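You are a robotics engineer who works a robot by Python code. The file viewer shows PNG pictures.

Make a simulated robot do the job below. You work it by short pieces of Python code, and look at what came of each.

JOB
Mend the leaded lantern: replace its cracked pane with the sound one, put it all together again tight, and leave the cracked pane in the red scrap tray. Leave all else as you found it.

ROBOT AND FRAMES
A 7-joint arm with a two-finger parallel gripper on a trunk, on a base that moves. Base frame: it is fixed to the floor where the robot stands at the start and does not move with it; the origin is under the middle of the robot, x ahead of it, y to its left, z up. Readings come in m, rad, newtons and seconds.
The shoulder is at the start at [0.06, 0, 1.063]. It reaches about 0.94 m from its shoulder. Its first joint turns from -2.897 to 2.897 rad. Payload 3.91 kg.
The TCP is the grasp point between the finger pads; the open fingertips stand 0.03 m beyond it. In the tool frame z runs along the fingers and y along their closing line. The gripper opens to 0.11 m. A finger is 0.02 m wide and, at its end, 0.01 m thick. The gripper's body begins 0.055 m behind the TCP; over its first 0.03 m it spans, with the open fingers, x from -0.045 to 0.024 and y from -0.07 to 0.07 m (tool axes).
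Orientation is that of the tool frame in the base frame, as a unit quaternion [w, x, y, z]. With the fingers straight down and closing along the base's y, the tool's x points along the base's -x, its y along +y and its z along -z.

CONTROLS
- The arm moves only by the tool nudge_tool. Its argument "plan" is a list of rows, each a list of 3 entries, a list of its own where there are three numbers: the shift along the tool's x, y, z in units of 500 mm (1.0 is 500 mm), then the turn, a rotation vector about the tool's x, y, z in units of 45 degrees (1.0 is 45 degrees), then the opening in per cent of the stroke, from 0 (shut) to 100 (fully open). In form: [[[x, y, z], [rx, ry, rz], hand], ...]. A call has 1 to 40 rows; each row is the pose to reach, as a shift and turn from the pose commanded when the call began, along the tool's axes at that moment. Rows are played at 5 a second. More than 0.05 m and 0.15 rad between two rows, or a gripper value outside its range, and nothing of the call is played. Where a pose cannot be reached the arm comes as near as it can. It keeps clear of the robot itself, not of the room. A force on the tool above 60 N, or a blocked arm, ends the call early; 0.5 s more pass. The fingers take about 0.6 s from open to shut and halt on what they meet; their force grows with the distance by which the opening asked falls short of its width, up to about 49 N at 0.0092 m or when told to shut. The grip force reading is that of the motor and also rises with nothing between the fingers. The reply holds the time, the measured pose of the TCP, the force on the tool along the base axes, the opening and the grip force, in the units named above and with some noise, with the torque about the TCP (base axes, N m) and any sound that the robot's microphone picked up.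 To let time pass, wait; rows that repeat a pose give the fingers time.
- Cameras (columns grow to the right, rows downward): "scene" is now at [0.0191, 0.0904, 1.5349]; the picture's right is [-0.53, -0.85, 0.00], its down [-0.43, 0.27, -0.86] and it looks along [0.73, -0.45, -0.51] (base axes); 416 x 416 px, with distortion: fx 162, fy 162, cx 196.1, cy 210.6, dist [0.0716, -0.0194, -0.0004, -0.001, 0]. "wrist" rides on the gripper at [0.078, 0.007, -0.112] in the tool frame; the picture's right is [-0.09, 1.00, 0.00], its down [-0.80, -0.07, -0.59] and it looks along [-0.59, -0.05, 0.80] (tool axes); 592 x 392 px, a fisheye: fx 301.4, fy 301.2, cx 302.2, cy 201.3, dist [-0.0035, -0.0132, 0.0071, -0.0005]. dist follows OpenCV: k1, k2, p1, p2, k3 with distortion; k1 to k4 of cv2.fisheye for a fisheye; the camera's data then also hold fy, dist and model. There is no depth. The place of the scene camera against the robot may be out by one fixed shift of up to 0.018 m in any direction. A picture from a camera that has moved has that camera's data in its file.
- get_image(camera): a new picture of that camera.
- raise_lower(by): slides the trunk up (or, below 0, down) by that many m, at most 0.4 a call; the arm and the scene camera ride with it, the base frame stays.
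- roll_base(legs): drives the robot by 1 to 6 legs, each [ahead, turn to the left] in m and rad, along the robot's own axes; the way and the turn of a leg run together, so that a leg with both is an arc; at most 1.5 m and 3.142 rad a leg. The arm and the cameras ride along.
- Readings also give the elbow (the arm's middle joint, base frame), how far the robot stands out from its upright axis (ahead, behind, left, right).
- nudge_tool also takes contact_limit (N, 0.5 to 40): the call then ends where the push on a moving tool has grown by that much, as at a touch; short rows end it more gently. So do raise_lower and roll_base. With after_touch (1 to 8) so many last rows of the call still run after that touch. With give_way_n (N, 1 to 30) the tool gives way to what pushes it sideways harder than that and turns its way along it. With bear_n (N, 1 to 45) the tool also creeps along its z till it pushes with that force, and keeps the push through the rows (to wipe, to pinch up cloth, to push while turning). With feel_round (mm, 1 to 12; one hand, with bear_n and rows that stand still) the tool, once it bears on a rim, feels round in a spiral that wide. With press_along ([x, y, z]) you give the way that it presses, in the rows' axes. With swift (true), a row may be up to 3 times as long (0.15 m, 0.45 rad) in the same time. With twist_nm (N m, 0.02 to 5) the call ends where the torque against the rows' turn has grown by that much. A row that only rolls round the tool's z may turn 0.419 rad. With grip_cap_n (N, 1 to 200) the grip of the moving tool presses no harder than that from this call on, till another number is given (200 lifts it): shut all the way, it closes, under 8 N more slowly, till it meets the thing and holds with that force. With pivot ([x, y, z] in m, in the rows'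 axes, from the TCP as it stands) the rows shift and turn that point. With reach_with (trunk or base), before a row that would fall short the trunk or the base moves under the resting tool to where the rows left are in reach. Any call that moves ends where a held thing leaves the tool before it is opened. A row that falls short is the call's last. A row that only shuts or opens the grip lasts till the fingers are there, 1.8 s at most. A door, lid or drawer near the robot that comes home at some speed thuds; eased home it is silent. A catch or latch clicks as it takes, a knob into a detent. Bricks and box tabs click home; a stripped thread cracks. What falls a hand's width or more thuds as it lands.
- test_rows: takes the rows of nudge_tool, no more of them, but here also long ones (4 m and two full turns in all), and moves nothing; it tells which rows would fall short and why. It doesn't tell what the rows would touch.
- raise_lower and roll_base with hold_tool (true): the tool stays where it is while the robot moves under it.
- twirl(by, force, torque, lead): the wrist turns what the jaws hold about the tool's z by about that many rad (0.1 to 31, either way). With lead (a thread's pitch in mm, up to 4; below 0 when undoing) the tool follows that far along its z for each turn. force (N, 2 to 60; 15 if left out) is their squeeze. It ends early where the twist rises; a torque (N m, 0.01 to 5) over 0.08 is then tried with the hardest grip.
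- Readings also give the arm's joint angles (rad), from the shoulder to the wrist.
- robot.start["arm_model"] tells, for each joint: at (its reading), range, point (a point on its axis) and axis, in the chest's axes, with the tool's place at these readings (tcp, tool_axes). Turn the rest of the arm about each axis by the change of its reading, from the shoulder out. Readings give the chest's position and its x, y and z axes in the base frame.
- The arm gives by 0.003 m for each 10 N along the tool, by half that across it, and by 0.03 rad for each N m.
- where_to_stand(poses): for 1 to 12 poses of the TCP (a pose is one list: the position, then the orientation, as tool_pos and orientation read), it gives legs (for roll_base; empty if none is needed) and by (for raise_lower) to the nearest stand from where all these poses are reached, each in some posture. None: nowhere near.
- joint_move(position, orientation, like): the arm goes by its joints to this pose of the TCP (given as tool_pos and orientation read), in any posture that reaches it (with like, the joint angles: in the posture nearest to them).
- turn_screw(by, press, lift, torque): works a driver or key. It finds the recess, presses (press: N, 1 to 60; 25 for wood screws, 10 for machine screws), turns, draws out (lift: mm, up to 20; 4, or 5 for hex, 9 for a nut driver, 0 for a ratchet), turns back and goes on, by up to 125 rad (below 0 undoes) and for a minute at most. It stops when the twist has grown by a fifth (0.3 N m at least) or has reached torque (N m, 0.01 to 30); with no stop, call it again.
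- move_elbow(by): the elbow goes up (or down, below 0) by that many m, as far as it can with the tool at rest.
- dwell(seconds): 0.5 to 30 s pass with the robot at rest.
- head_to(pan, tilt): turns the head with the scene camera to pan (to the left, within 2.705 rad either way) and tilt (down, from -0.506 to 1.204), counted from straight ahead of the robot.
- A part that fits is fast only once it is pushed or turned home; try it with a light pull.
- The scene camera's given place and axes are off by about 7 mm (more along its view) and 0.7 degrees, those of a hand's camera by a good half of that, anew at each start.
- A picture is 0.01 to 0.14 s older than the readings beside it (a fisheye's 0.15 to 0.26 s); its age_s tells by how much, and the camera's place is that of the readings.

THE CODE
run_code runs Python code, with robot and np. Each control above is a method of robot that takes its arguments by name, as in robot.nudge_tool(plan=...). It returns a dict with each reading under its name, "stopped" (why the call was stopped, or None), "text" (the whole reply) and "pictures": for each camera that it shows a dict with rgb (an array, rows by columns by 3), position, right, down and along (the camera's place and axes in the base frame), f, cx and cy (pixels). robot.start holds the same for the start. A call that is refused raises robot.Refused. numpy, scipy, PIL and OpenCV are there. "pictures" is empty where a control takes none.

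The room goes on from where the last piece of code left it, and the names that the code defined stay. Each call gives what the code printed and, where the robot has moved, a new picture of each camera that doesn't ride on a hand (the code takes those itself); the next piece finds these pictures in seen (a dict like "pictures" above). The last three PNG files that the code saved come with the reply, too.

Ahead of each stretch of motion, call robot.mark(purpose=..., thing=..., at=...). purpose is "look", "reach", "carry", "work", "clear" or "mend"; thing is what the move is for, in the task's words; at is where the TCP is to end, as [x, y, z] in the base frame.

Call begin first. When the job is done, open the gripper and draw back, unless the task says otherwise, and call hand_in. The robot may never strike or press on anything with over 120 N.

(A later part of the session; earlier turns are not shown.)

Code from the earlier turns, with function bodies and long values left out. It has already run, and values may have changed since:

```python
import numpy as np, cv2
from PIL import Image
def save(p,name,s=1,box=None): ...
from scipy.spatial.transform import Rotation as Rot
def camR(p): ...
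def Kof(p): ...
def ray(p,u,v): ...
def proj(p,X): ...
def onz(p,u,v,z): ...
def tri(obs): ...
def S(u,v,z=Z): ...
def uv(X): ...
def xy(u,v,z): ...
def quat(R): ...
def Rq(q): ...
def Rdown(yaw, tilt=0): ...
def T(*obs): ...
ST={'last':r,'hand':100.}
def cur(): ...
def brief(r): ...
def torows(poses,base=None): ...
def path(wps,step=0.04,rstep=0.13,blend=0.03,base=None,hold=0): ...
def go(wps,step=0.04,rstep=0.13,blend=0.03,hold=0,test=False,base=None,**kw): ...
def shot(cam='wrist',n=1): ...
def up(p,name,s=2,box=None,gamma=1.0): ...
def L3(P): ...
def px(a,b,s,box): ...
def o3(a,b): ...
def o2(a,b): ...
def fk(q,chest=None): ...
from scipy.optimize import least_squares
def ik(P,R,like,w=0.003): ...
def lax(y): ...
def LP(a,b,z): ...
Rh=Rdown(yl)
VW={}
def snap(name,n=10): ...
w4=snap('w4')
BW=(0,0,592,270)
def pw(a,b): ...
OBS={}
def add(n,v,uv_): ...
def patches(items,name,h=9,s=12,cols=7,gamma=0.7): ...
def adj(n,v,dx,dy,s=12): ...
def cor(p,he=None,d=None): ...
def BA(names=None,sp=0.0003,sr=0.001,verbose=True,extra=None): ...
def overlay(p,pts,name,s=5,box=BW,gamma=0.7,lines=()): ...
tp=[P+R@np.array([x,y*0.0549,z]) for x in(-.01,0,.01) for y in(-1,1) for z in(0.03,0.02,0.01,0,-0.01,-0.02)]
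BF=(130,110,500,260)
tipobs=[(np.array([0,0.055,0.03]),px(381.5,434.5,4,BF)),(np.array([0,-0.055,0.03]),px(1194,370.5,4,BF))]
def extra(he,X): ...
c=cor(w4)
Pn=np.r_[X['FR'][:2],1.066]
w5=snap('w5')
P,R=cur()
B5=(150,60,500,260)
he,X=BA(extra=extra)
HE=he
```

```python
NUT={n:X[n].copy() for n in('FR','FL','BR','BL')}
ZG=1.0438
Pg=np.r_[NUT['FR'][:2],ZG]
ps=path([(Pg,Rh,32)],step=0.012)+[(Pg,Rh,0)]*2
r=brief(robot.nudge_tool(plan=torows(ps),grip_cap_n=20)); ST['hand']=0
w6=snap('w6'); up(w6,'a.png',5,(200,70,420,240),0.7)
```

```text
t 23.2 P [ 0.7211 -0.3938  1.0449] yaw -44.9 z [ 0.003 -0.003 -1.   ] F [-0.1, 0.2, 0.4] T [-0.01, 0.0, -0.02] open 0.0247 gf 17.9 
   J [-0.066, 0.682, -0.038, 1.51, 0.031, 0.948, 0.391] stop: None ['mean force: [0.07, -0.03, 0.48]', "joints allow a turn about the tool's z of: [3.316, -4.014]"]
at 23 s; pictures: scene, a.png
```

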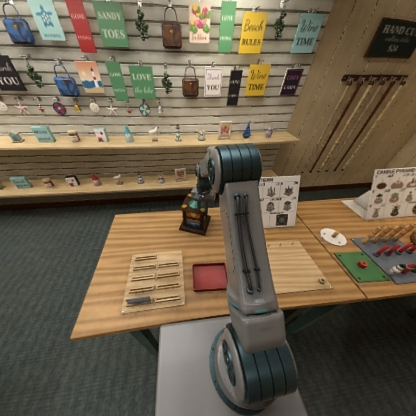

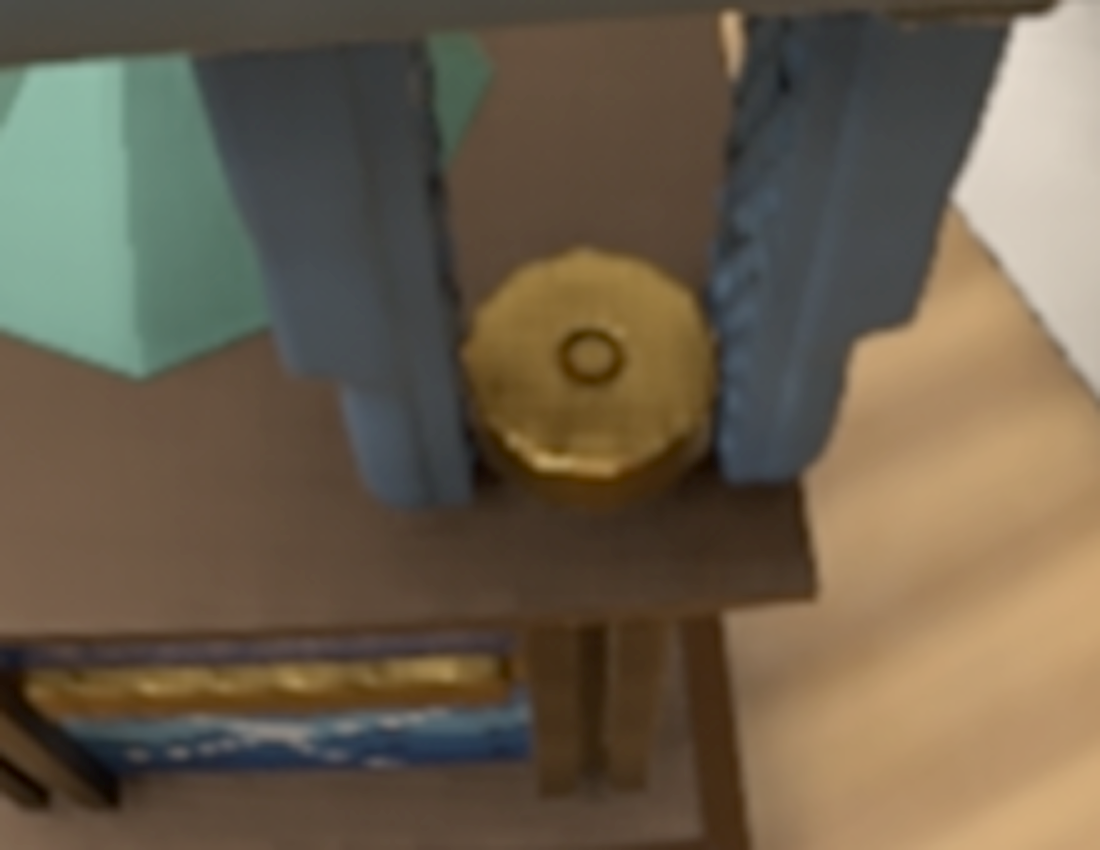

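```python
robot.mark(purpose='work',thing='front right nut of the lantern',at=L3(Pg+[0,0,0.0015]))
r=brief(robot.twirl(by=-6.283,force=15,torque=0.5,lead=-1.5)); print(r['text'])
w7=snap('w7'); up(w7,'a.png',5,(200,70,420,240),0.7)
```

```text
t 44.8 P [ 0.7215 -0.3938  1.0454] yaw 135.1 z [-0.    -0.006 -1.   ] F [0.6, -0.1, 0.3] T [0.0, -0.02, -0.01] open 0.0392 gf 0.1 
   J [0.379, 0.78, 0.661, 1.508, -0.532, 1.037, -2.353] stop: None ['mean force: [-0.18, 0.1, -0.07]', 'fingers rolled: -6.283', 'strokes: 3']
clock: 44.8
tool_pos: [0.7215, -0.3938, 1.0454]
orientation: [0.003, 0.924, -0.382, 0.001]
ft_force: [0.6, -0.1, 0.3]
mean force: [-0.18, 0.1, -0.07]
ft_torque: [0.0, -0.02, -0.01]
opening: 0.0392
gripper_force: 0.1
joint angles: [0.379, 0.78, 0.661, 1.508, -0.532, 1.037, -2.353]
elbow: [0.4071, -0.3728, 1.3999]
trunk travel left (down, up): [-0.596, 0.014]
robot x, y, heading: [0.1304, -0.1623, -0.415]
stands out: [0.732, 0.257, 0.258, 0.258]
chest position: [0.1291, -0.1617, 1.1515]
chest axes: [[0.9167, -0.3995, -0.0001], [0.3995, 0.9167, -0.0001], [0.0001, 0.0, 1.0]]
head pan, tilt: [-0.101, 0.75]
fingers rolled: -6.283
strokes: 3
at 45 s; pictures: scene, a.png
```

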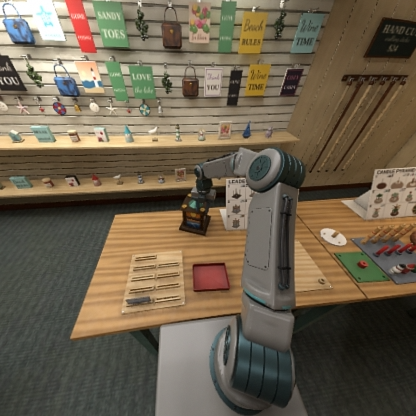

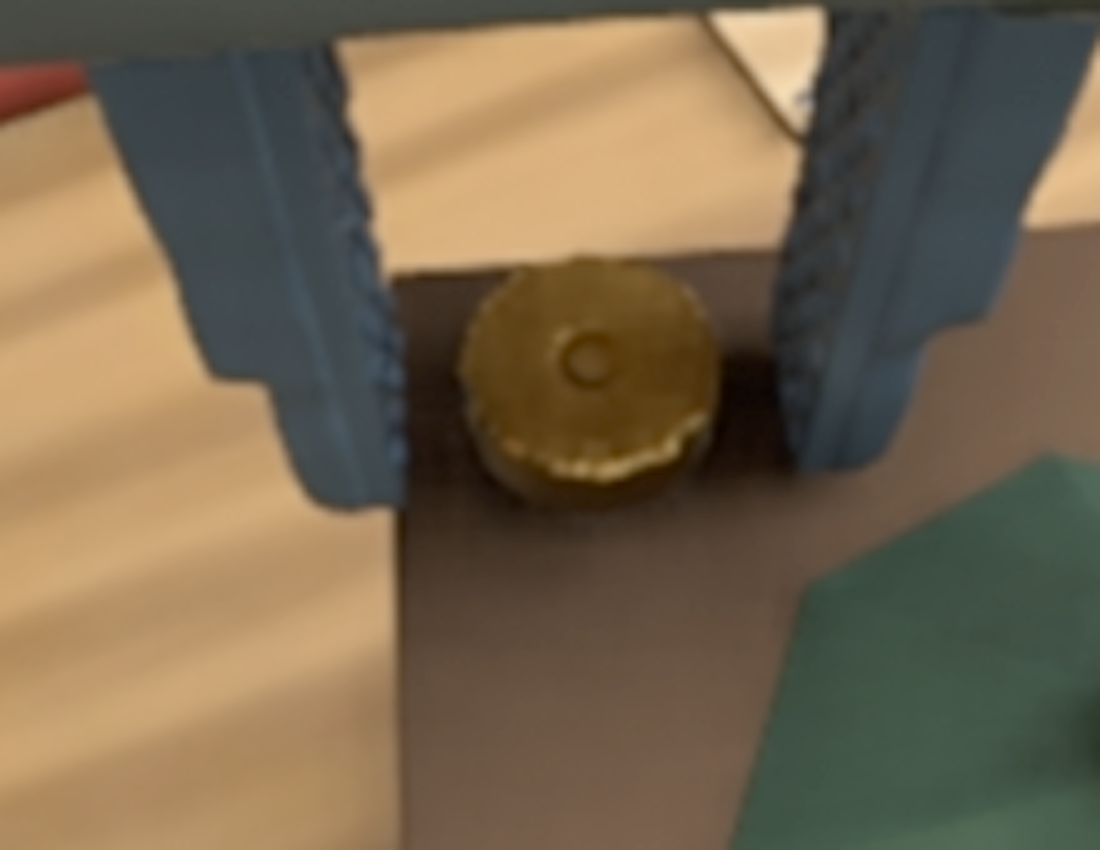

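```python
def circ(C,r,n=24): return [C+r*np.array([np.cos(a),np.sin(a),0]) for a in np.linspace(0,2*np.pi,n+1)]
LC=np.mean([NUT[n] for n in NUT],0)*[1,1,0]; yl=np.radians(-45.6); A_,B_=lax(yl)
roof=[LP(a*.071,b*.071,1.0102) for a,b in((1,1),(1,-1),(-1,-1),(-1,1),(1,1))]
overlay(cor(w7),[NUT['FR']],'a.png',10,(265,125,345,205),0.6,lines=[circ(NUT['FR'],0.0125),roof])
overlay(cor(w6),[NUT['FR']],'b.png',10,(265,125,345,205),0.6,lines=[circ(NUT['FR'],0.0125),roof])
overlay(cor(w7),[NUT[n] for n in NUT],'c.png',2.6,BW,0.6,lines=[roof])
```

```text
at 45 s; pictures: a.png, b.png, c.png
```

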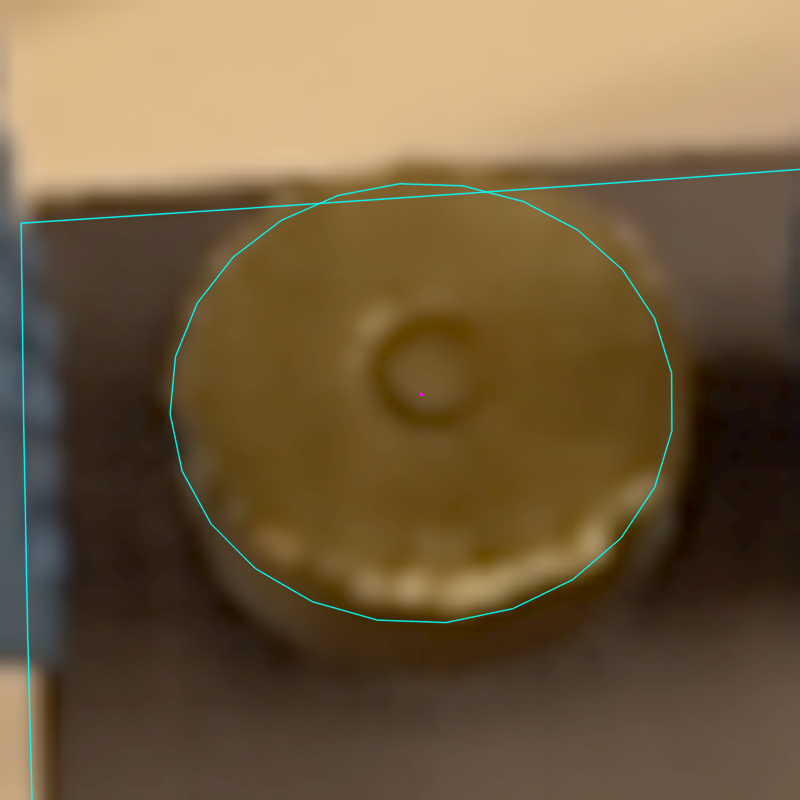

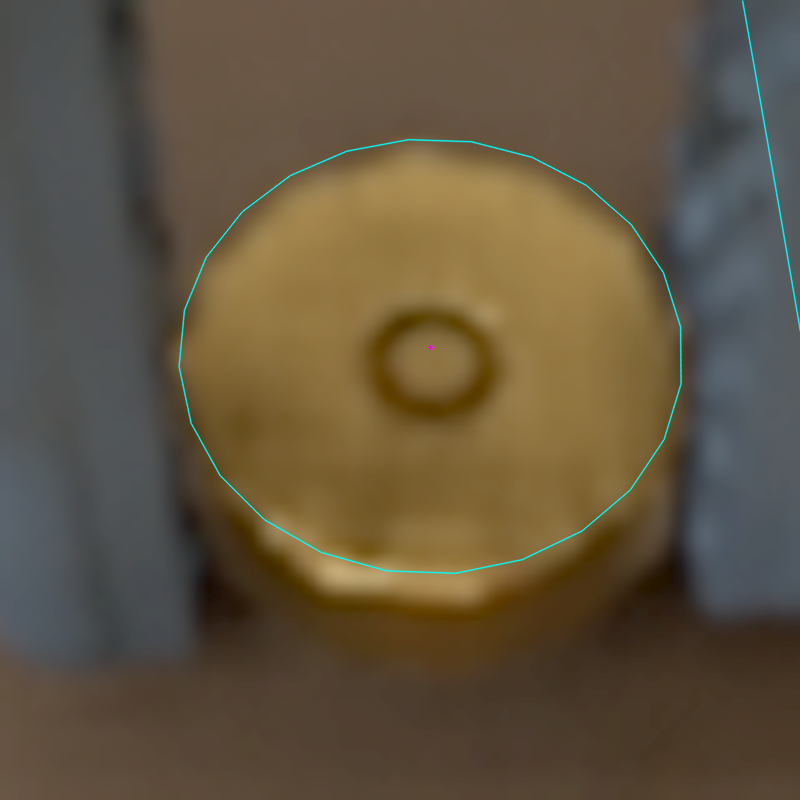

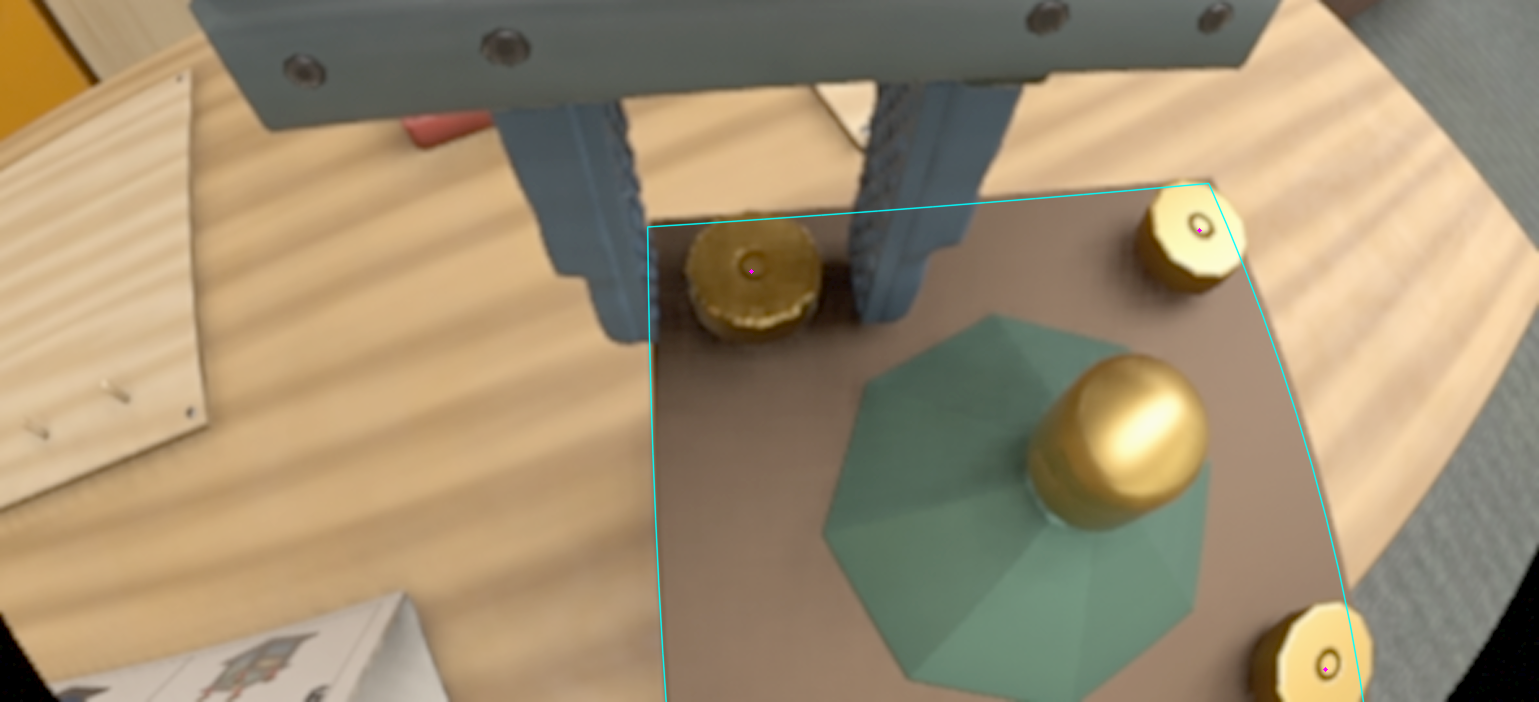

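```python
for n,p_ in dict(FL=(1201,225),BL=(1328,663),rFR=(651,220),bscrew=(190,412)).items(): add(n,'w7',pw(*p_))
B6=(200,70,420,240)
add('FR','w6',px(433,364,10,(265,125,345,205))); add('rFR','w6',px(818,596,5,B6))
add('cone1','w7',pw(997,313)); add('cone1','w6',px(142,379,5,B6)); add('cone1','w5',px(464,457,4,B5)); add('cone1','w4',pw(641,427))
add('cone2','w7',pw(863,384)); add('cone2','w5',px(649,381,4,B5)); add('cone2','w4',pw(726,387))
add('cone3','w7',pw(822,533)); add('cone3','w5',px(720,224,4,B5)); add('cone3','w4',pw(755,313)); add('cone3','w6',px(495,68,5,B6))
oFR7=px(428,372,10,(265,125,345,205))
patches([(n+' '+v,VW[v],o) for n in OBS for v,o in OBS[n].items() if v in('w7','w6') or n.startswith('cone')]+[('FR7',w7,oFR7)],'a.png')
he,X=BA(extra=extra,sp=0.0004,sr=0.002); HE=he
def zon(p,o,xy_):
    c,d=ray(p,*o); t=((xy_[:2]-c[:2])@d[:2])/(d[:2]@d[:2]); Q=c+t*d; return Q
print(zon(cor(w7),oFR7,X['FR']), zon(cor(w7),OBS['FL']['w7'],X['FL']), zon(cor(w7),OBS['rFR']['w7'],X['rFR'])-X['rFR'],zon(cor(w7),OBS['cone2']['w7'],X['cone2'])-X['cone2'],zon(cor(w7),OBS['cone1']['w7'],X['cone1'])-X['cone1'])
```

```text
he [0.9214 2.3271 4.6811] [ 0.4147 -0.2497  0.087 ] sd [0.4491 0.5335 0.8019] [0.1517 0.1221 0.106 ] cost 31.963092378739262
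FR [ 0.7217 -0.3935  1.0256] sd [0.4 0.4 0.7] res 0.28
FL [ 0.7926 -0.3244  1.0256] sd [0.5 0.5 0.7] res 0.14
BR [ 0.7912 -0.4641  1.0256] sd [0.6 0.6 0.8] res 0.27
BL [ 0.8614 -0.3949  1.0258] sd [0.8 0.5 0.8] res 0.53
rFR [ 0.6915 -0.3933  1.0108] sd [0.4 0.4 0.7] res 0.7
rFL [ 0.7929 -0.294   1.0104] sd [0.6 0.5 0.8] res 0.27
rBR [ 0.7893 -0.495   1.011 ] sd [0.7 0.7 0.9] res 0.12
cardBL [ 0.654  -0.5236  0.8539] sd [0.9 1.4 1.9] res 0.73
bscrew [ 0.5158 -0.5584  0.8581] sd [1.1 1.  1.5] res 0.57
bscrew2 [ 0.406  -0.8217  0.8558] sd [1.8 1.8 2.2] res 0.23
baseFR [ 0.6796 -0.3939  0.8548] sd [0.7 0.9 1.7] res 0.13
cone1 [ 0.7633 -0.3647  1.0117] sd [0.4 0.4 0.8] res 0.94
cone2 [ 0.7509 -0.3939  1.0109] sd [0.4 0.4 0.8] res 1.65
cone3 [ 0.7623 -0.4232  1.012 ] sd [0.4 0.4 0.8] res 1.47
[ 0.7216 -0.3936  1.0264] [ 0.7926 -0.3244  1.0262] [0.0002 0.0003 0.0009] [-0.0007 -0.0002  0.0005] [0.0004 0.     0.0015]
at 45 s; pictures: a.png
```

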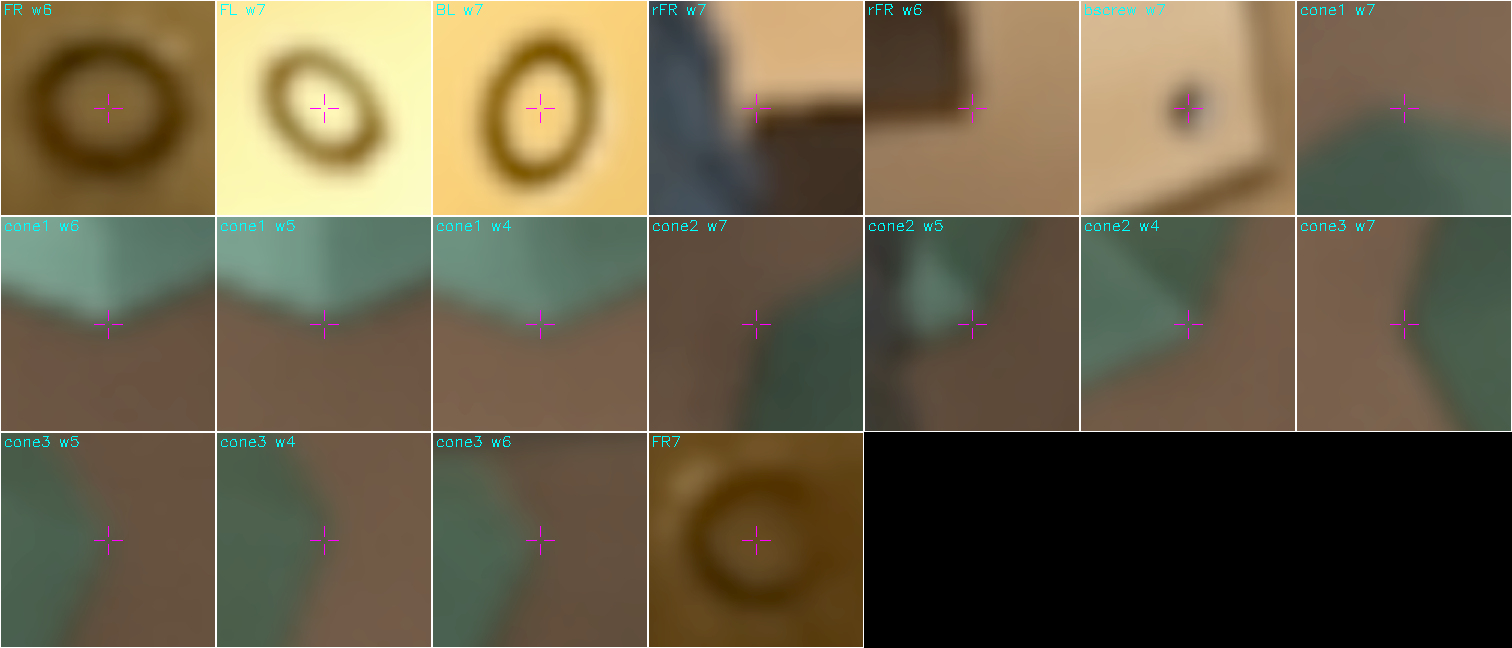

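```python
NUT={n:X[n].copy() for n in('FR','FL','BR','BL')}
D=np.radians
def rolls(P0,P1,y0,y1,h,rate=0.41):
    n=int(np.ceil(abs(y1-y0)/rate)); 
    return [(P0+(P1-P0)*i/n,Rdown(y0+(y1-y0)*i/n),h) for i in range(1,n+1)]
CMD=[cur()[0],cur()[1]]
def play(ps,base=None,**kw):
    global CMD
    rows=torows(ps,tuple(CMD) if base is None else base)
    r=robot.nudge_tool(plan=rows,**kw); ST['hand']=ps[-1][2]; brief(r)
    CMD=[np.array(ps[-1][0]),ps[-1][1]] if r['stopped'] is None else list(cur())
    return r
Pg=np.r_[NUT['FR'][:2],1.0442]
CMD=[cur()[0],Rdown(D(135.1))]
ps=[(Pg,Rdown(D(130)),34)]+rolls(Pg,Pg,D(130),D(-150),34)
rows=torows(ps,tuple(CMD)); print(robot.test_rows(plan=rows)['text'])
```

```text
would fall short: row 9, 10, 11, 12, 13 (row 9: joint 7 at its end (1 is at the shoulder); short by 0.0 m and 1.85 rad; another posture of the arm reaches the last pose; with reach_with the robot looks for a place from which the rows are in reach)
at 45 s; pictures: scene
```

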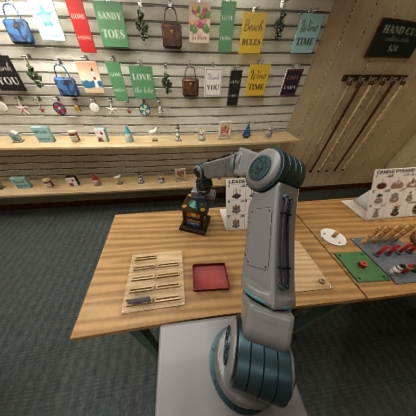

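```python
def torows(poses,base=None):
    P0,R0_=cur() if base is None else base
    rows=[];prev=np.zeros(3)
    for P,R,h in poses:
        rv=Rot.from_matrix(R0_.T@R).as_rotvec(); a=np.linalg.norm(rv)
        if a>1e-6:
            c=[rv+k*2*np.pi*rv/a for k in(-1,0,1)]; rv=min(c,key=lambda v:np.linalg.norm(v-prev))
        prev=rv
        rows.append([[float(a) for a in R0_.T@(P-P0)/0.5],[float(a) for a in rv/(np.pi/4)],float(np.clip(h,0,100))])
    return rows
ps=[(Pg,Rdown(D(130)),34)]+rolls(Pg,Pg,D(130),D(-150),34)
t=robot.test_rows(plan=torows(ps,tuple(CMD)))['text']; print(t)
if 'every row' in t:
    play(ps+[(Pg,Rdown(D(-150)),0)]*2,grip_cap_n=200)
    wa=snap('wa')
    r=play(rolls(Pg,Pg,D(-150),D(-140),0,0.06))
    wb=snap('wb')
    patches([('a',wa,(302,168)),('b',wb,(302,168))],'a.png',h=36,s=10,cols=2,gamma=0.6)
```

```text
every row is in reach
t 48.5 P [ 0.7211 -0.3928  1.0446] yaw -150.0 z [ 0.007 -0.004 -1.   ] F [0.7, -1.2, -0.3] T [0.05, 0.06, -0.04] open 0.0237 gf 49.4 
   J [-0.372, 0.737, -0.503, 1.513, 0.396, 0.99, 1.967] stop: None ['mean force: [0.59, -1.01, 0.09]', "joints allow a turn about the tool's z of: [1.396, -5.934]"]
t 49.5 P [ 0.7212 -0.3928  1.0446] yaw -139.8 z [ 0.004 -0.005 -1.   ] F [-0.4, -1.9, -0.2] T [0.04, 0.04, 0.0] open 0.0237 gf 48.7 
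   J [-0.346, 0.728, -0.463, 1.511, 0.361, 0.983, 1.813] stop: None ["joints allow a turn about the tool's z of: [1.571, -5.76]"]
at 49 s; pictures: scene, a.png
```

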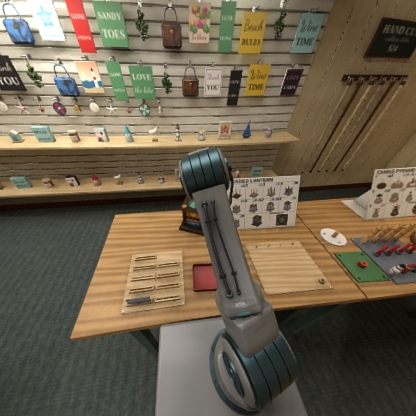

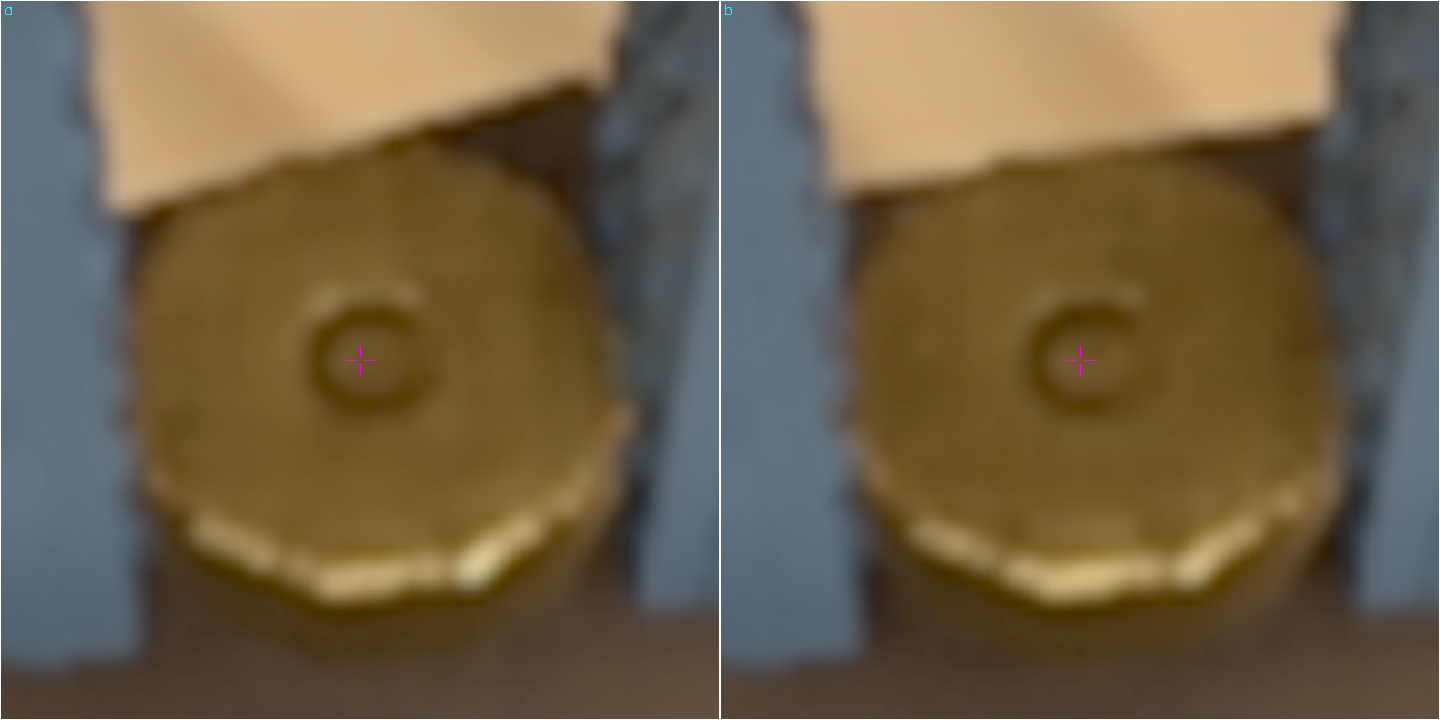

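```python
P2=Pg+[0,0,0.001*290/360]
ps=rolls(Pg,P2,D(-140),D(150),0)
t=robot.test_rows(plan=torows(ps,tuple(CMD)))['text']; print(t)
r=play(ps+[ps[-1]]*3)
wc=snap('wc')
patches([('w7',w7,(302,168)),('c',wc,(302,168))],'a.png',h=36,s=10,cols=2,gamma=0.6)
up(wc,'b.png',2.6,BW,0.7)
```

```text
every row is in reach
t 52.7 P [ 0.7227 -0.3936  1.0451] yaw 150.1 z [ 0.005 -0.003 -1.   ] F [-0.3, 1.0, -0.1] T [0.02, 0.0, 0.02] open 0.023 gf 48.9 
   J [0.41, 0.796, 0.71, 1.511, -0.574, 1.044, -2.587] stop: None ['mean force: [-0.85, 0.03, 0.28]', "joints allow a turn about the tool's z of: [6.283, -0.698]"]
at 53 s; pictures: scene, a.png, b.png
```

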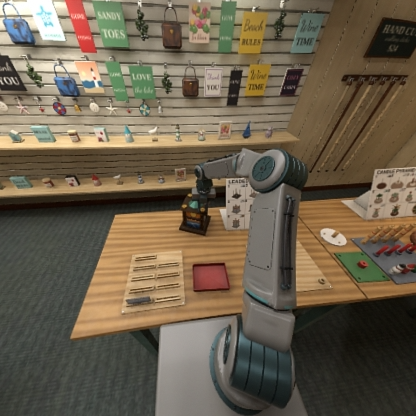

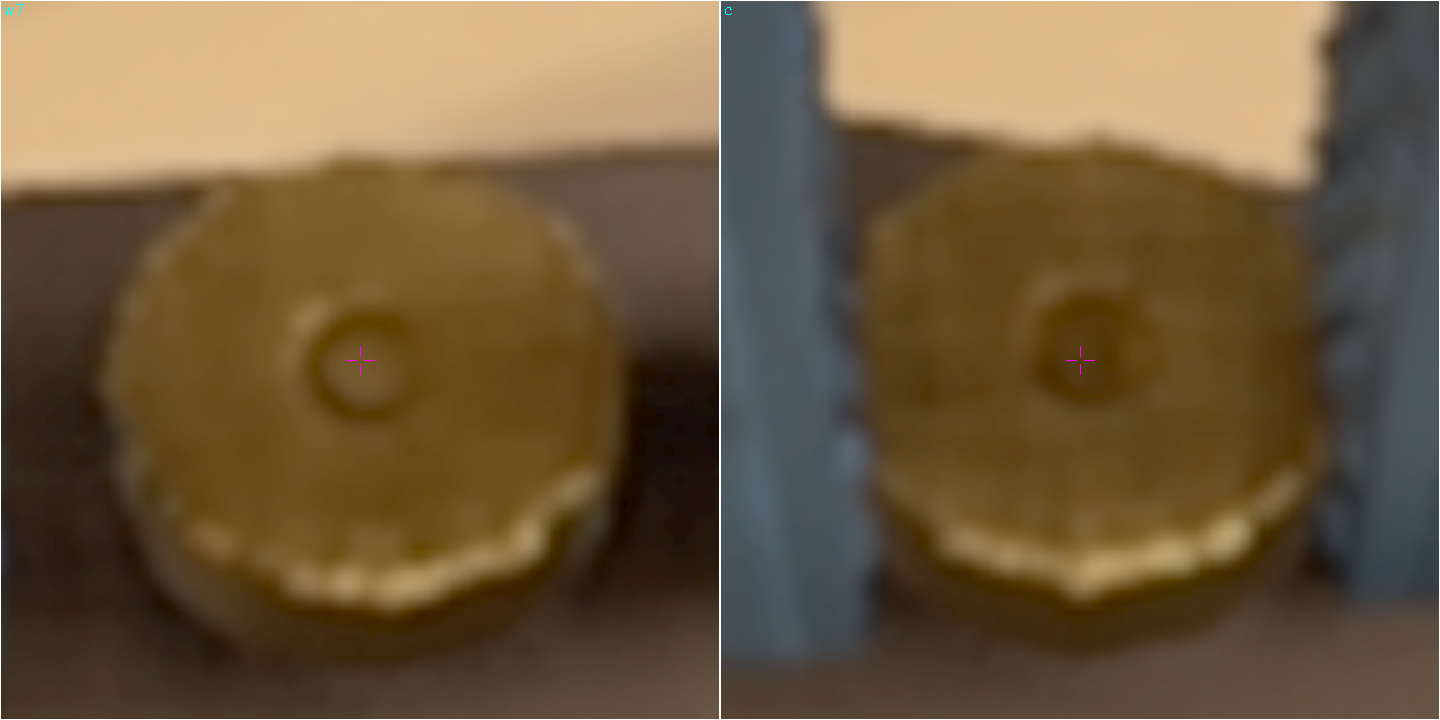

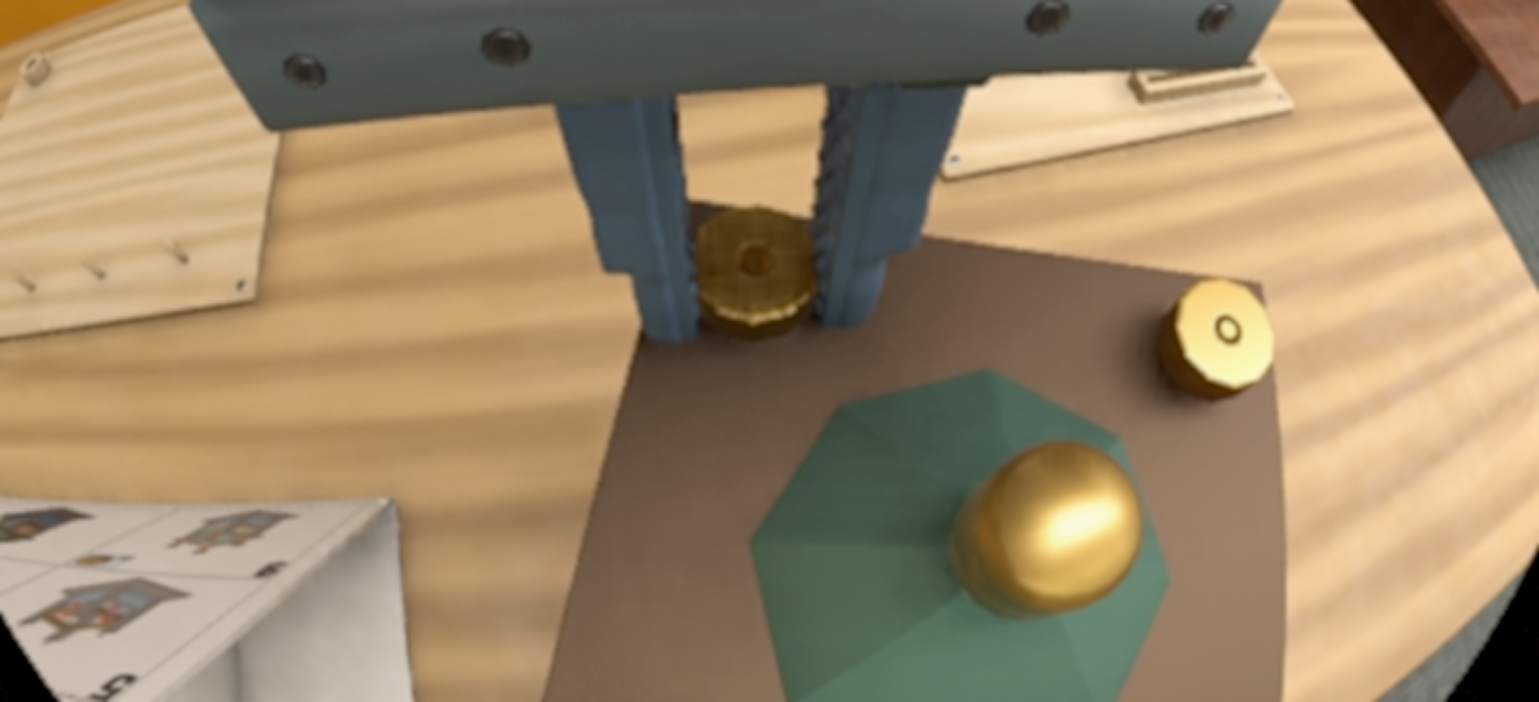

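```python
YAW=150.; PITCH=0.001
def stroke_undo(xy_,z,y0=-190,y1=170,grip=16,pull=0.0009,opn=32,test=True):
    global YAW
    Pa=np.r_[xy_[:2],z]; Pb=Pa+[0,0,PITCH*(y1-y0)/360]
    ps=[]
    if ST['hand']<opn-1: ps.append((CMD[0],CMD[1],opn))
    if abs(YAW-y0)>0.5: ps+=rolls(CMD[0],Pa,D(YAW),D(y0),opn)
    ps.append((Pa,Rdown(D(y0)),grip))
    fw=rolls(Pa,Pb,D(y0),D(y1),grip)
    fw=[(P+[0,0,pull*max(0,(i-len(fw)+5)/4)],R,h) for i,(P,R,h) in enumerate(fw)]
    ps+=fw+[fw[-1]]*3
    if test:
        t=robot.test_rows(plan=torows(ps,tuple(CMD)))['text']
        if 'every row' not in t: print(t); return None
    r=play(ps); YAW=y1
    return r
zg=1.0452
r=stroke_undo(NUT['FR'],zg)
if r: 
    print(r.keys()); wd=snap('wd'); patches([('c',wc,(302,168)),('d',wd,(302,168))],'a.png',h=36,s=10,cols=2,gamma=0.6)
```

```text
t 60.9 P [ 0.7216 -0.3927  1.0461] yaw 170.1 z [ 0.002 -0.004 -1.   ] F [-2.3, 1.7, -5.1] T [0.02, -0.07, -0.01] open 0.0248 gf 38.9 
   J [0.447, 0.82, 0.78, 1.508, -0.628, 1.073, -2.901] stop: None ['mean force: [-0.69, 0.81, -3.95]', "joints allow a turn about the tool's z of: [6.283, -0.349]"]
dict_keys(['stopped', 'text', 'clock', 'tool_pos', 'orientation', 'ft_force', 'mean force', 'ft_torque', 'opening', 'gripper_force', 'joint angles', 'elbow', "joints allow a turn about the tool's z of", 'trunk travel left (down, up)', 'robot x, y, heading', 'stands out', 'chest position', 'chest axes', 'head pan, tilt', 'pictures'])
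at 61 s; pictures: scene, a.png
```

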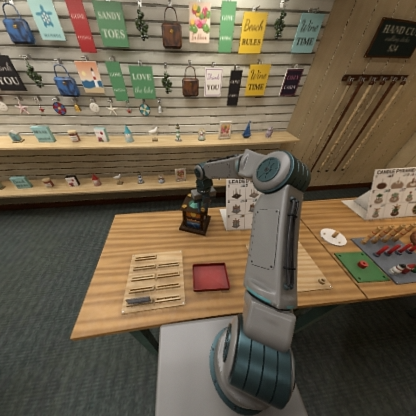

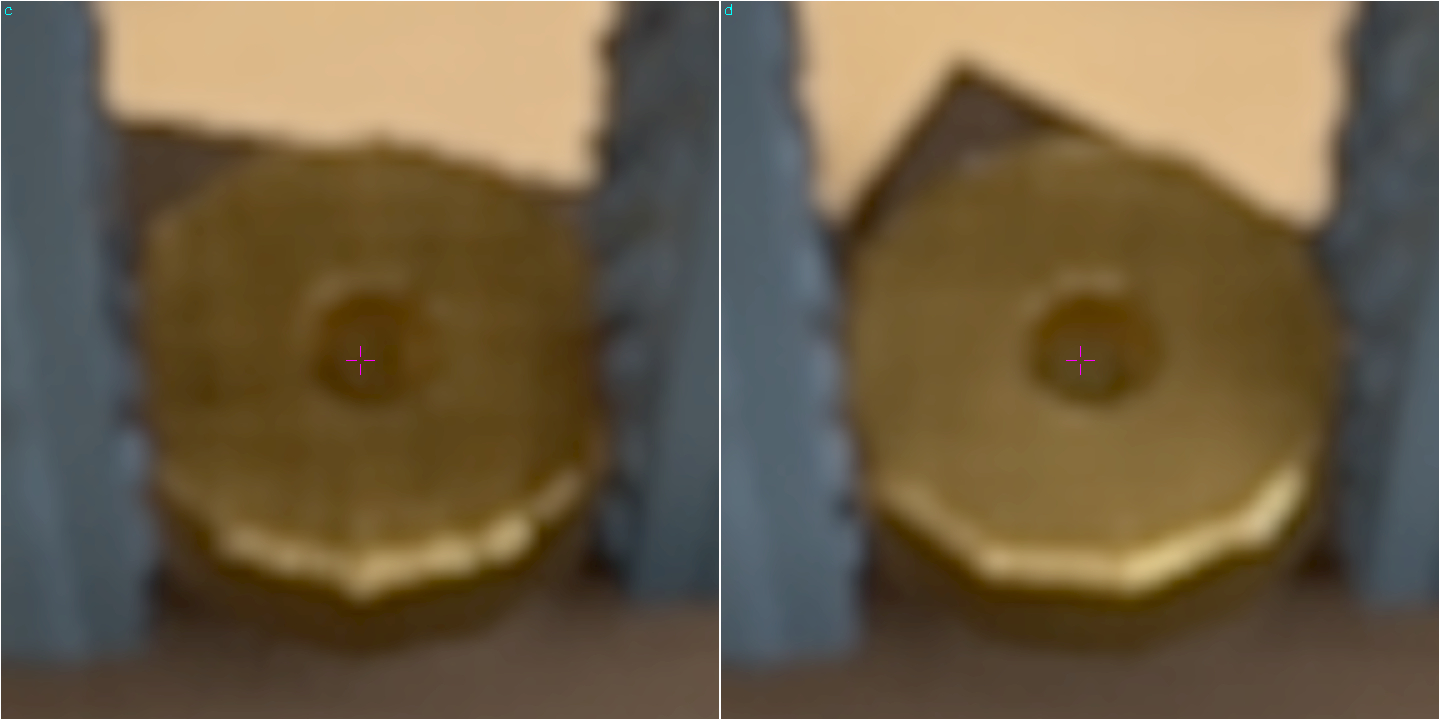

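```python
PITCH=0.0009; nturn=2.8
for k in range(4):
    zg+=PITCH
    r=stroke_undo(NUT['FR'],zg,pull=0.0007); nturn+=1
    F=r['mean force']
    if r['stopped'] or F[2]>-0.9 or np.hypot(*F[:2])>6: break
print(nturn,zg)
we=snap('we'); patches([('d',wd,(302,168)),('e',we,(302,168))],'a.png',h=36,s=10,cols=2,gamma=0.6)
```

```text
would fall short: row 20, 21, 22, 23, 24, 25, 26, 27 (row 20: joint 7 at its end (1 is at the shoulder); short by 0.0 m and 0.314 rad; another posture of the arm reaches the last pose; with reach_with the robot looks for a place from which the rows are in reach)
Traceback (most recent call last):
  File "code26", line 6, in <module>
    F=r['mean force']
      ~^^^^^^^^^^^^^^
TypeError: 'NoneType' object is not subscriptable
at 61 s; pictures: scene
```

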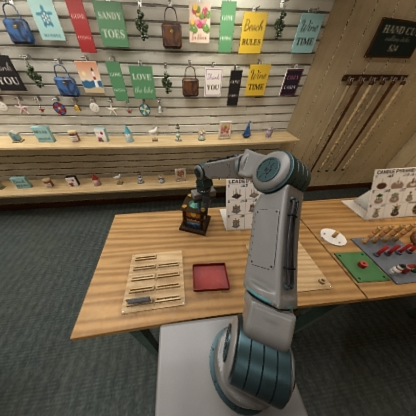

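```python
nturn=2.8; zg=1.0452
for k in range(4):
    zg+=PITCH*330/360
    r=stroke_undo(NUT['FR'],zg,y0=-175,y1=155,pull=0.0007); nturn+=330/360
    F=r['mean force']
    if r['stopped'] or F[2]>-0.9 or np.hypot(*F[:2])>6: break
print(nturn,zg)
we=snap('we'); patches([('d',wd,(302,168)),('e',we,(302,168))],'a.png',h=36,s=10,cols=2,gamma=0.6)
```

```text
t 69.3 P [ 0.7222 -0.3939  1.0464] yaw 155.3 z [ 0.001 -0.006 -1.   ] F [0.0, 0.2, -1.8] T [0.02, -0.02, 0.04] open 0.0231 gf 28.8 
   J [0.414, 0.796, 0.721, 1.506, -0.578, 1.056, -2.674] stop: None ['mean force: [0.12, 0.27, -2.25]', "joints allow a turn about the tool's z of: [6.283, -0.524]"]
t 77.3 P [ 0.721  -0.394   1.0485] yaw 155.4 z [-0.001 -0.004 -1.   ] F [-0.3, -0.1, 0.1] T [0.01, 0.01, -0.01] open 0.0244 gf 35.6 
   J [0.412, 0.796, 0.719, 1.504, -0.576, 1.061, -2.677] stop: None ['mean force: [-0.18, 0.44, -0.02]', "joints allow a turn about the tool's z of: [6.283, -0.524]"]
4.633333333333333 1.04685
at 77 s; pictures: scene, a.png
```

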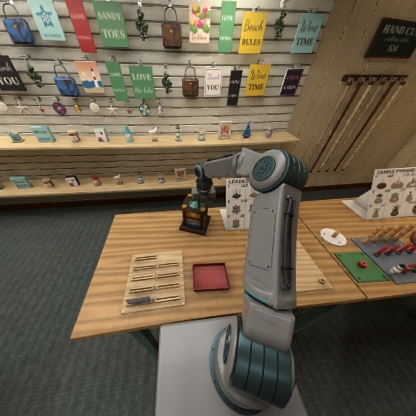

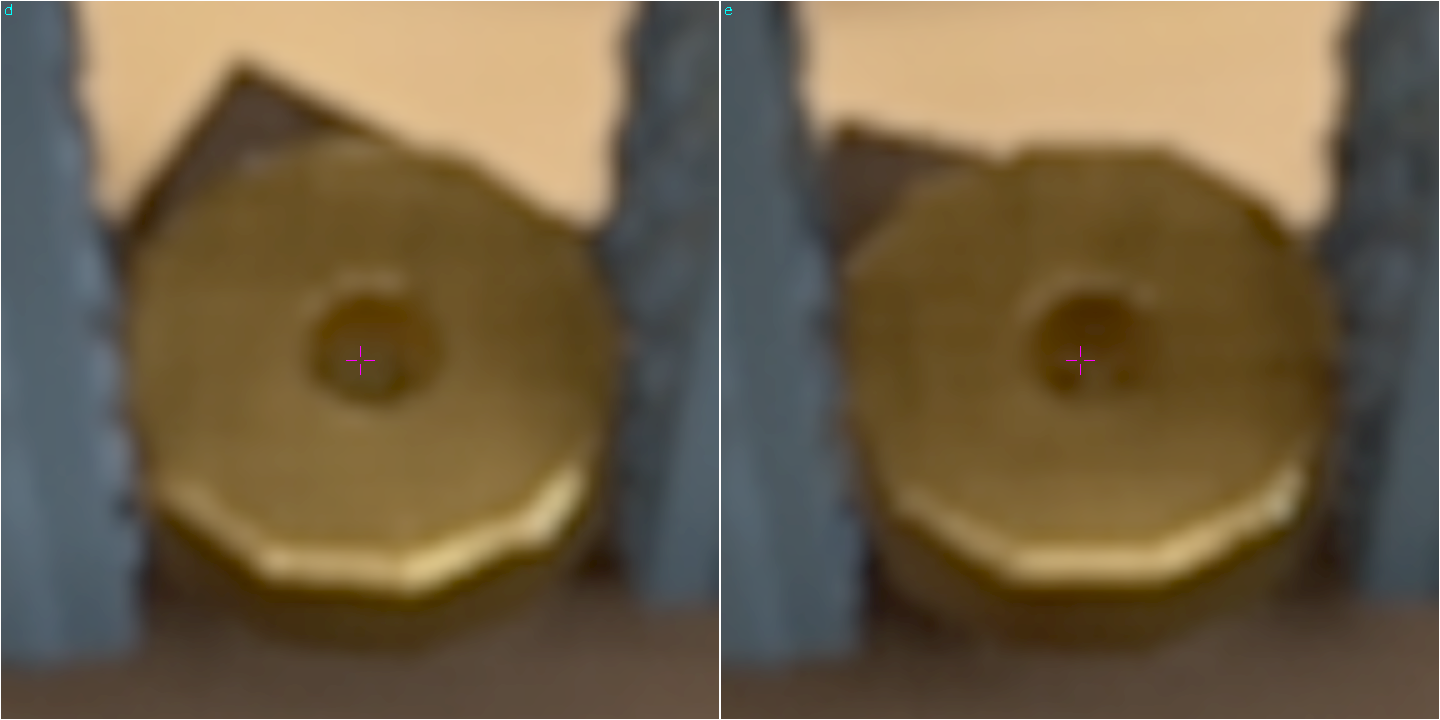

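```python
def move(wps,step=0.04,rstep=0.14,blend=0.03,hold=0,test=True,**kw):
    ps=path(wps,step,rstep,blend,tuple(CMD),hold)
    if test:
        t=robot.test_rows(plan=torows(ps,tuple(CMD)))['text']
        if 'every row' not in t: raise RuntimeError(t)
    return play(ps,**kw)
Rd=lambda y:Rdown(D(y))
PARK={'FR':xy(0.64,-0.338,0),'FL':xy(0.59,-0.338,0),'BR':xy(0.54,-0.338,0),'BL':xy(0.49,-0.338,0)}
def at(P,z): return np.r_[P[:2],z]
robot.mark(purpose='carry',thing='front right nut of the lantern',at=L3(at(PARK['FR'],0.890)))
r=move([(at(CMD[0],1.068),None,None)],step=0.01,contact_limit=4)
if not r['stopped']:
    mid=at(0.6*NUT['FR']+0.4*PARK['FR'],1.07)
    r=move([(at(NUT['FR'],1.085),Rd(145),None),(mid,Rd(65),None),(at(PARK['FR'],0.96),Rd(-15),None),(at(PARK['FR'],0.905),Rd(-23),None)])
    wf=snap('wf'); up(wf,'a.png',2.6,BW,0.8)
```

```text
t 78.8 P [ 0.7222 -0.3934  1.0674] yaw 155.2 z [-0.002 -0.008 -1.   ] F [-0.4, 0.2, 0.1] T [0.03, 0.03, 0.01] open 0.0244 gf 36.1 
   J [0.415, 0.775, 0.731, 1.484, -0.559, 1.098, -2.688] stop: None ["joints allow a turn about the tool's z of: [6.283, -0.524]"]
t 84.3 P [ 0.4617 -0.5588  0.9056] yaw -23.0 z [ 0.003 -0.007 -1.   ] F [-0.3, -0.5, -0.8] T [-0.03, 0.0, 0.04] open 0.0244 gf 35.7 
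   J [0.501, 0.723, -0.024, 1.977, 0.037, 0.435, -0.564] stop: None ["joints allow a turn about the tool's z of: [4.538, -3.491]"]
at 84 s; pictures: scene, a.png
```

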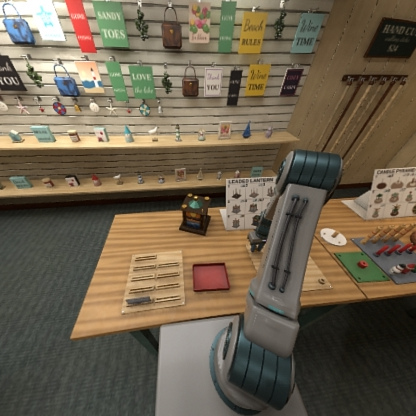

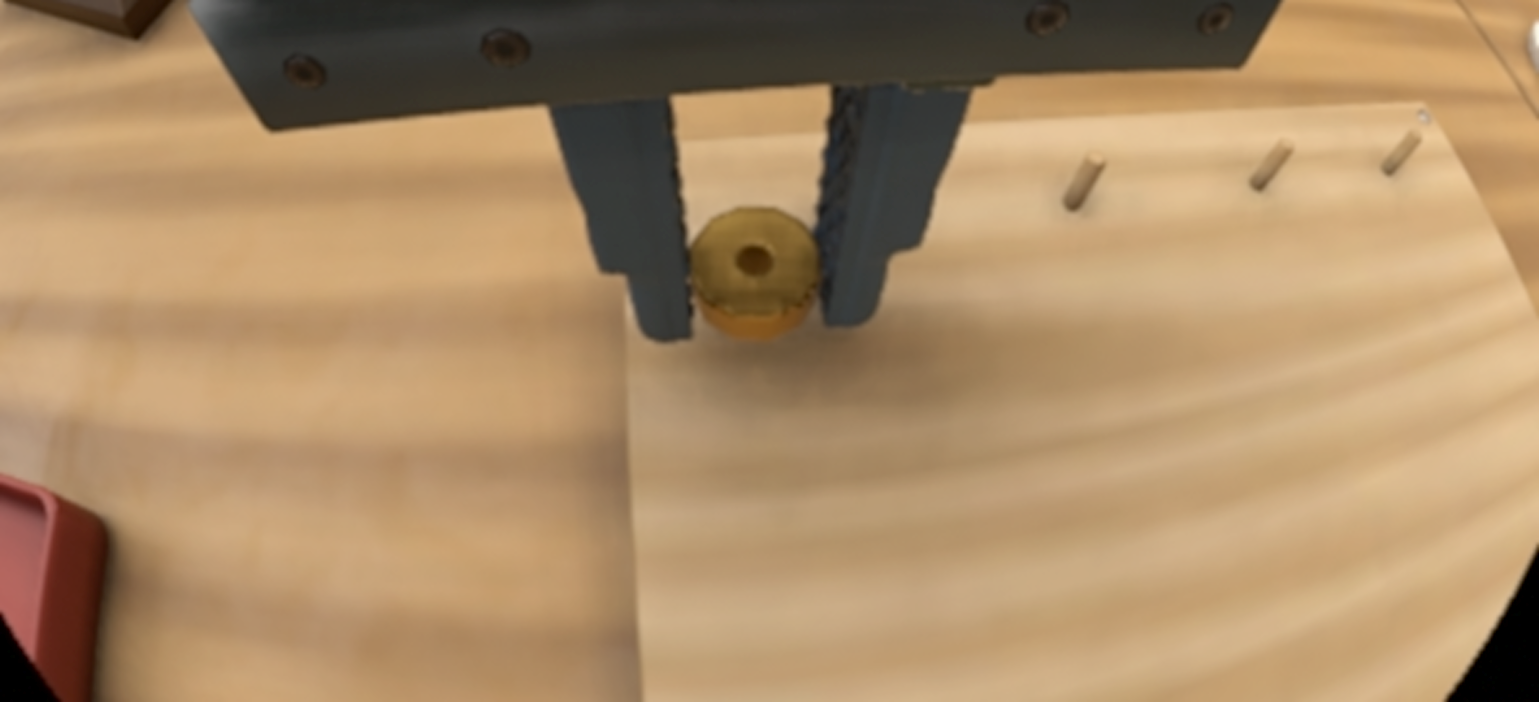

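```python
def descend(z,limit=3,step=0.003,**kw):
    P0=CMD[0].copy(); n=int(np.ceil(abs(P0[2]-z)/step))
    ps=[(at(P0,P0[2]+(z-P0[2])*i/n),CMD[1],ST['hand']) for i in range(1,n+1)]
    R=CMD[1]
    r=play(ps,contact_limit=limit,**kw)
    if r['stopped']: CMD[0]=at(P0,r['tool_pos'][2]); CMD[1]=R
    return r
r=descend(0.884,limit=2.5)
print(r['text'])
```

```text
t 86.3 P [ 0.462  -0.5601  0.888 ] yaw -22.7 z [ 0.003 -0.007 -1.   ] F [0.7, -0.2, 0.0] T [0.01, -0.03, -0.02] open 0.0244 gf 35.8 
   J [0.503, 0.763, -0.023, 1.969, 0.035, 0.403, -0.565] stop: stopped in row 7: the force on the tool changed by as much as was asked; the commanded pose now lies on the row's line, as far along as the tool got ["joints allow a turn about the tool's z of: [4.538, -3.491]", "stopped in row 7: the force on the tool changed by as much as was asked; the commanded pose now lies on the row's line, as far along as the tool got"]
clock: 86.3
tool_pos: [0.462, -0.5601, 0.888]
orientation: [0.002, 0.197, 0.98, -0.003]
ft_force: [0.7, -0.2, 0.0]
ft_torque: [0.01, -0.03, -0.02]
opening: 0.0244
gripper_force: 35.8
joint angles: [0.503, 0.763, -0.023, 1.969, 0.035, 0.403, -0.565]
elbow: [0.3596, -0.4136, 1.4]
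joints allow a turn about the tool's z of: [4.538, -3.491]
trunk travel left (down, up): [-0.596, 0.014]
robot x, y, heading: [0.1304, -0.1623, -0.415]
stands out: [0.521, 0.257, 0.258, 0.288]
chest position: [0.129, -0.1617, 1.1515]
chest axes: [[0.9167, -0.3995, 0.0], [0.3995, 0.9167, 0.0], [0.0, 0.0, 1.0]]
head pan, tilt: [-0.101, 0.75]
stopped in row 7: the force on the tool changed by as much as was asked; the commanded pose now lies on the row's line, as far along as the tool got
at 86 s; pictures: scene
```

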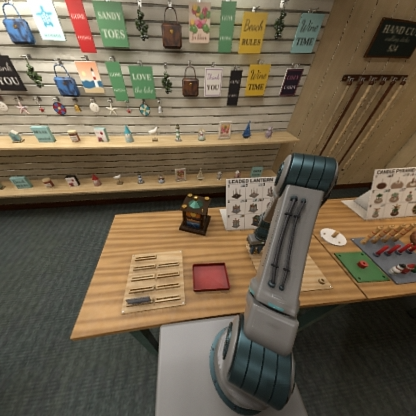

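```python
def fuse(g=0.5):
    P,R=cur(); e=P-CMD[0]; w=Rot.from_matrix(R@CMD[1].T).as_rotvec()
    CMD[0]=CMD[0]+g*e; CMD[1]=Rot.from_rotvec(g*w).as_matrix()@CMD[1]
    print('   err mm',(e*1000).round(1),'mrad',(w*1000).round(1))
PARKED={'FR':cur()[0].copy()}
fuse(0.6)
robot.mark(purpose='clear',thing='front right nut of the lantern',at=L3(at(CMD[0],0.93)))
play([(CMD[0],CMD[1],34)])
def to_nut(n,yaw,opn=34,zend=1.062):
    P0=CMD[0].copy(); y0=np.degrees(np.arctan2(CMD[1][1,1],CMD[1][0,1]))-90; y0=(y0+180)%360-180
    f=lambda t:Rd(y0+(yaw-y0)*t)
    front=LP(-0.13,-0.06,1.10)
    return move([(at(P0,0.93),f(0.04),opn),(front,f(0.62),opn),(at(NUT[n],1.108),f(0.9),opn),(at(NUT[n],zend),f(1),opn)],blend=0.02)
robot.mark(purpose='reach',thing='front left nut of the lantern',at=L3(at(NUT['FL'],1.044)))
r=to_nut('FL',-175); fuse()
wg=snap('wg'); overlay(cor(wg),[NUT[n] for n in NUT],'a.png',2.6,BW,0.7,lines=[roof])
```

```text
err mm [ 1.  -2.1  0. ] mrad [-6.7 -2.7  4.7]
t 86.8 P [ 0.461  -0.5585  0.8892] yaw -22.7 z [ 0.003 -0.007 -1.   ] F [-0.1, 0.3, 0.0] T [0.01, 0.01, 0.0] open 0.0376 gf 0.1 
   J [0.504, 0.761, -0.021, 1.972, 0.035, 0.4, -0.567] stop: None ['mean force: [-0.01, 0.32, 0.61]', "joints allow a turn about the tool's z of: [4.538, -3.491]"]
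t 91.5 P [ 0.793  -0.3245  1.0615] yaw -175.2 z [-0.002  0.002 -1.   ] F [0.2, 0.2, 0.9] T [-0.02, -0.02, -0.02] open 0.0376 gf 0.0 
   J [-0.531, 0.874, -0.634, 1.251, 0.515, 1.178, 2.522] stop: None ["joints allow a turn about the tool's z of: [0.698, -6.283]"]
   err mm [ 0.4 -0.1 -0.5] mrad [ 1.9  2.1 -3.2]
at 91 s; pictures: scene, a.png
```

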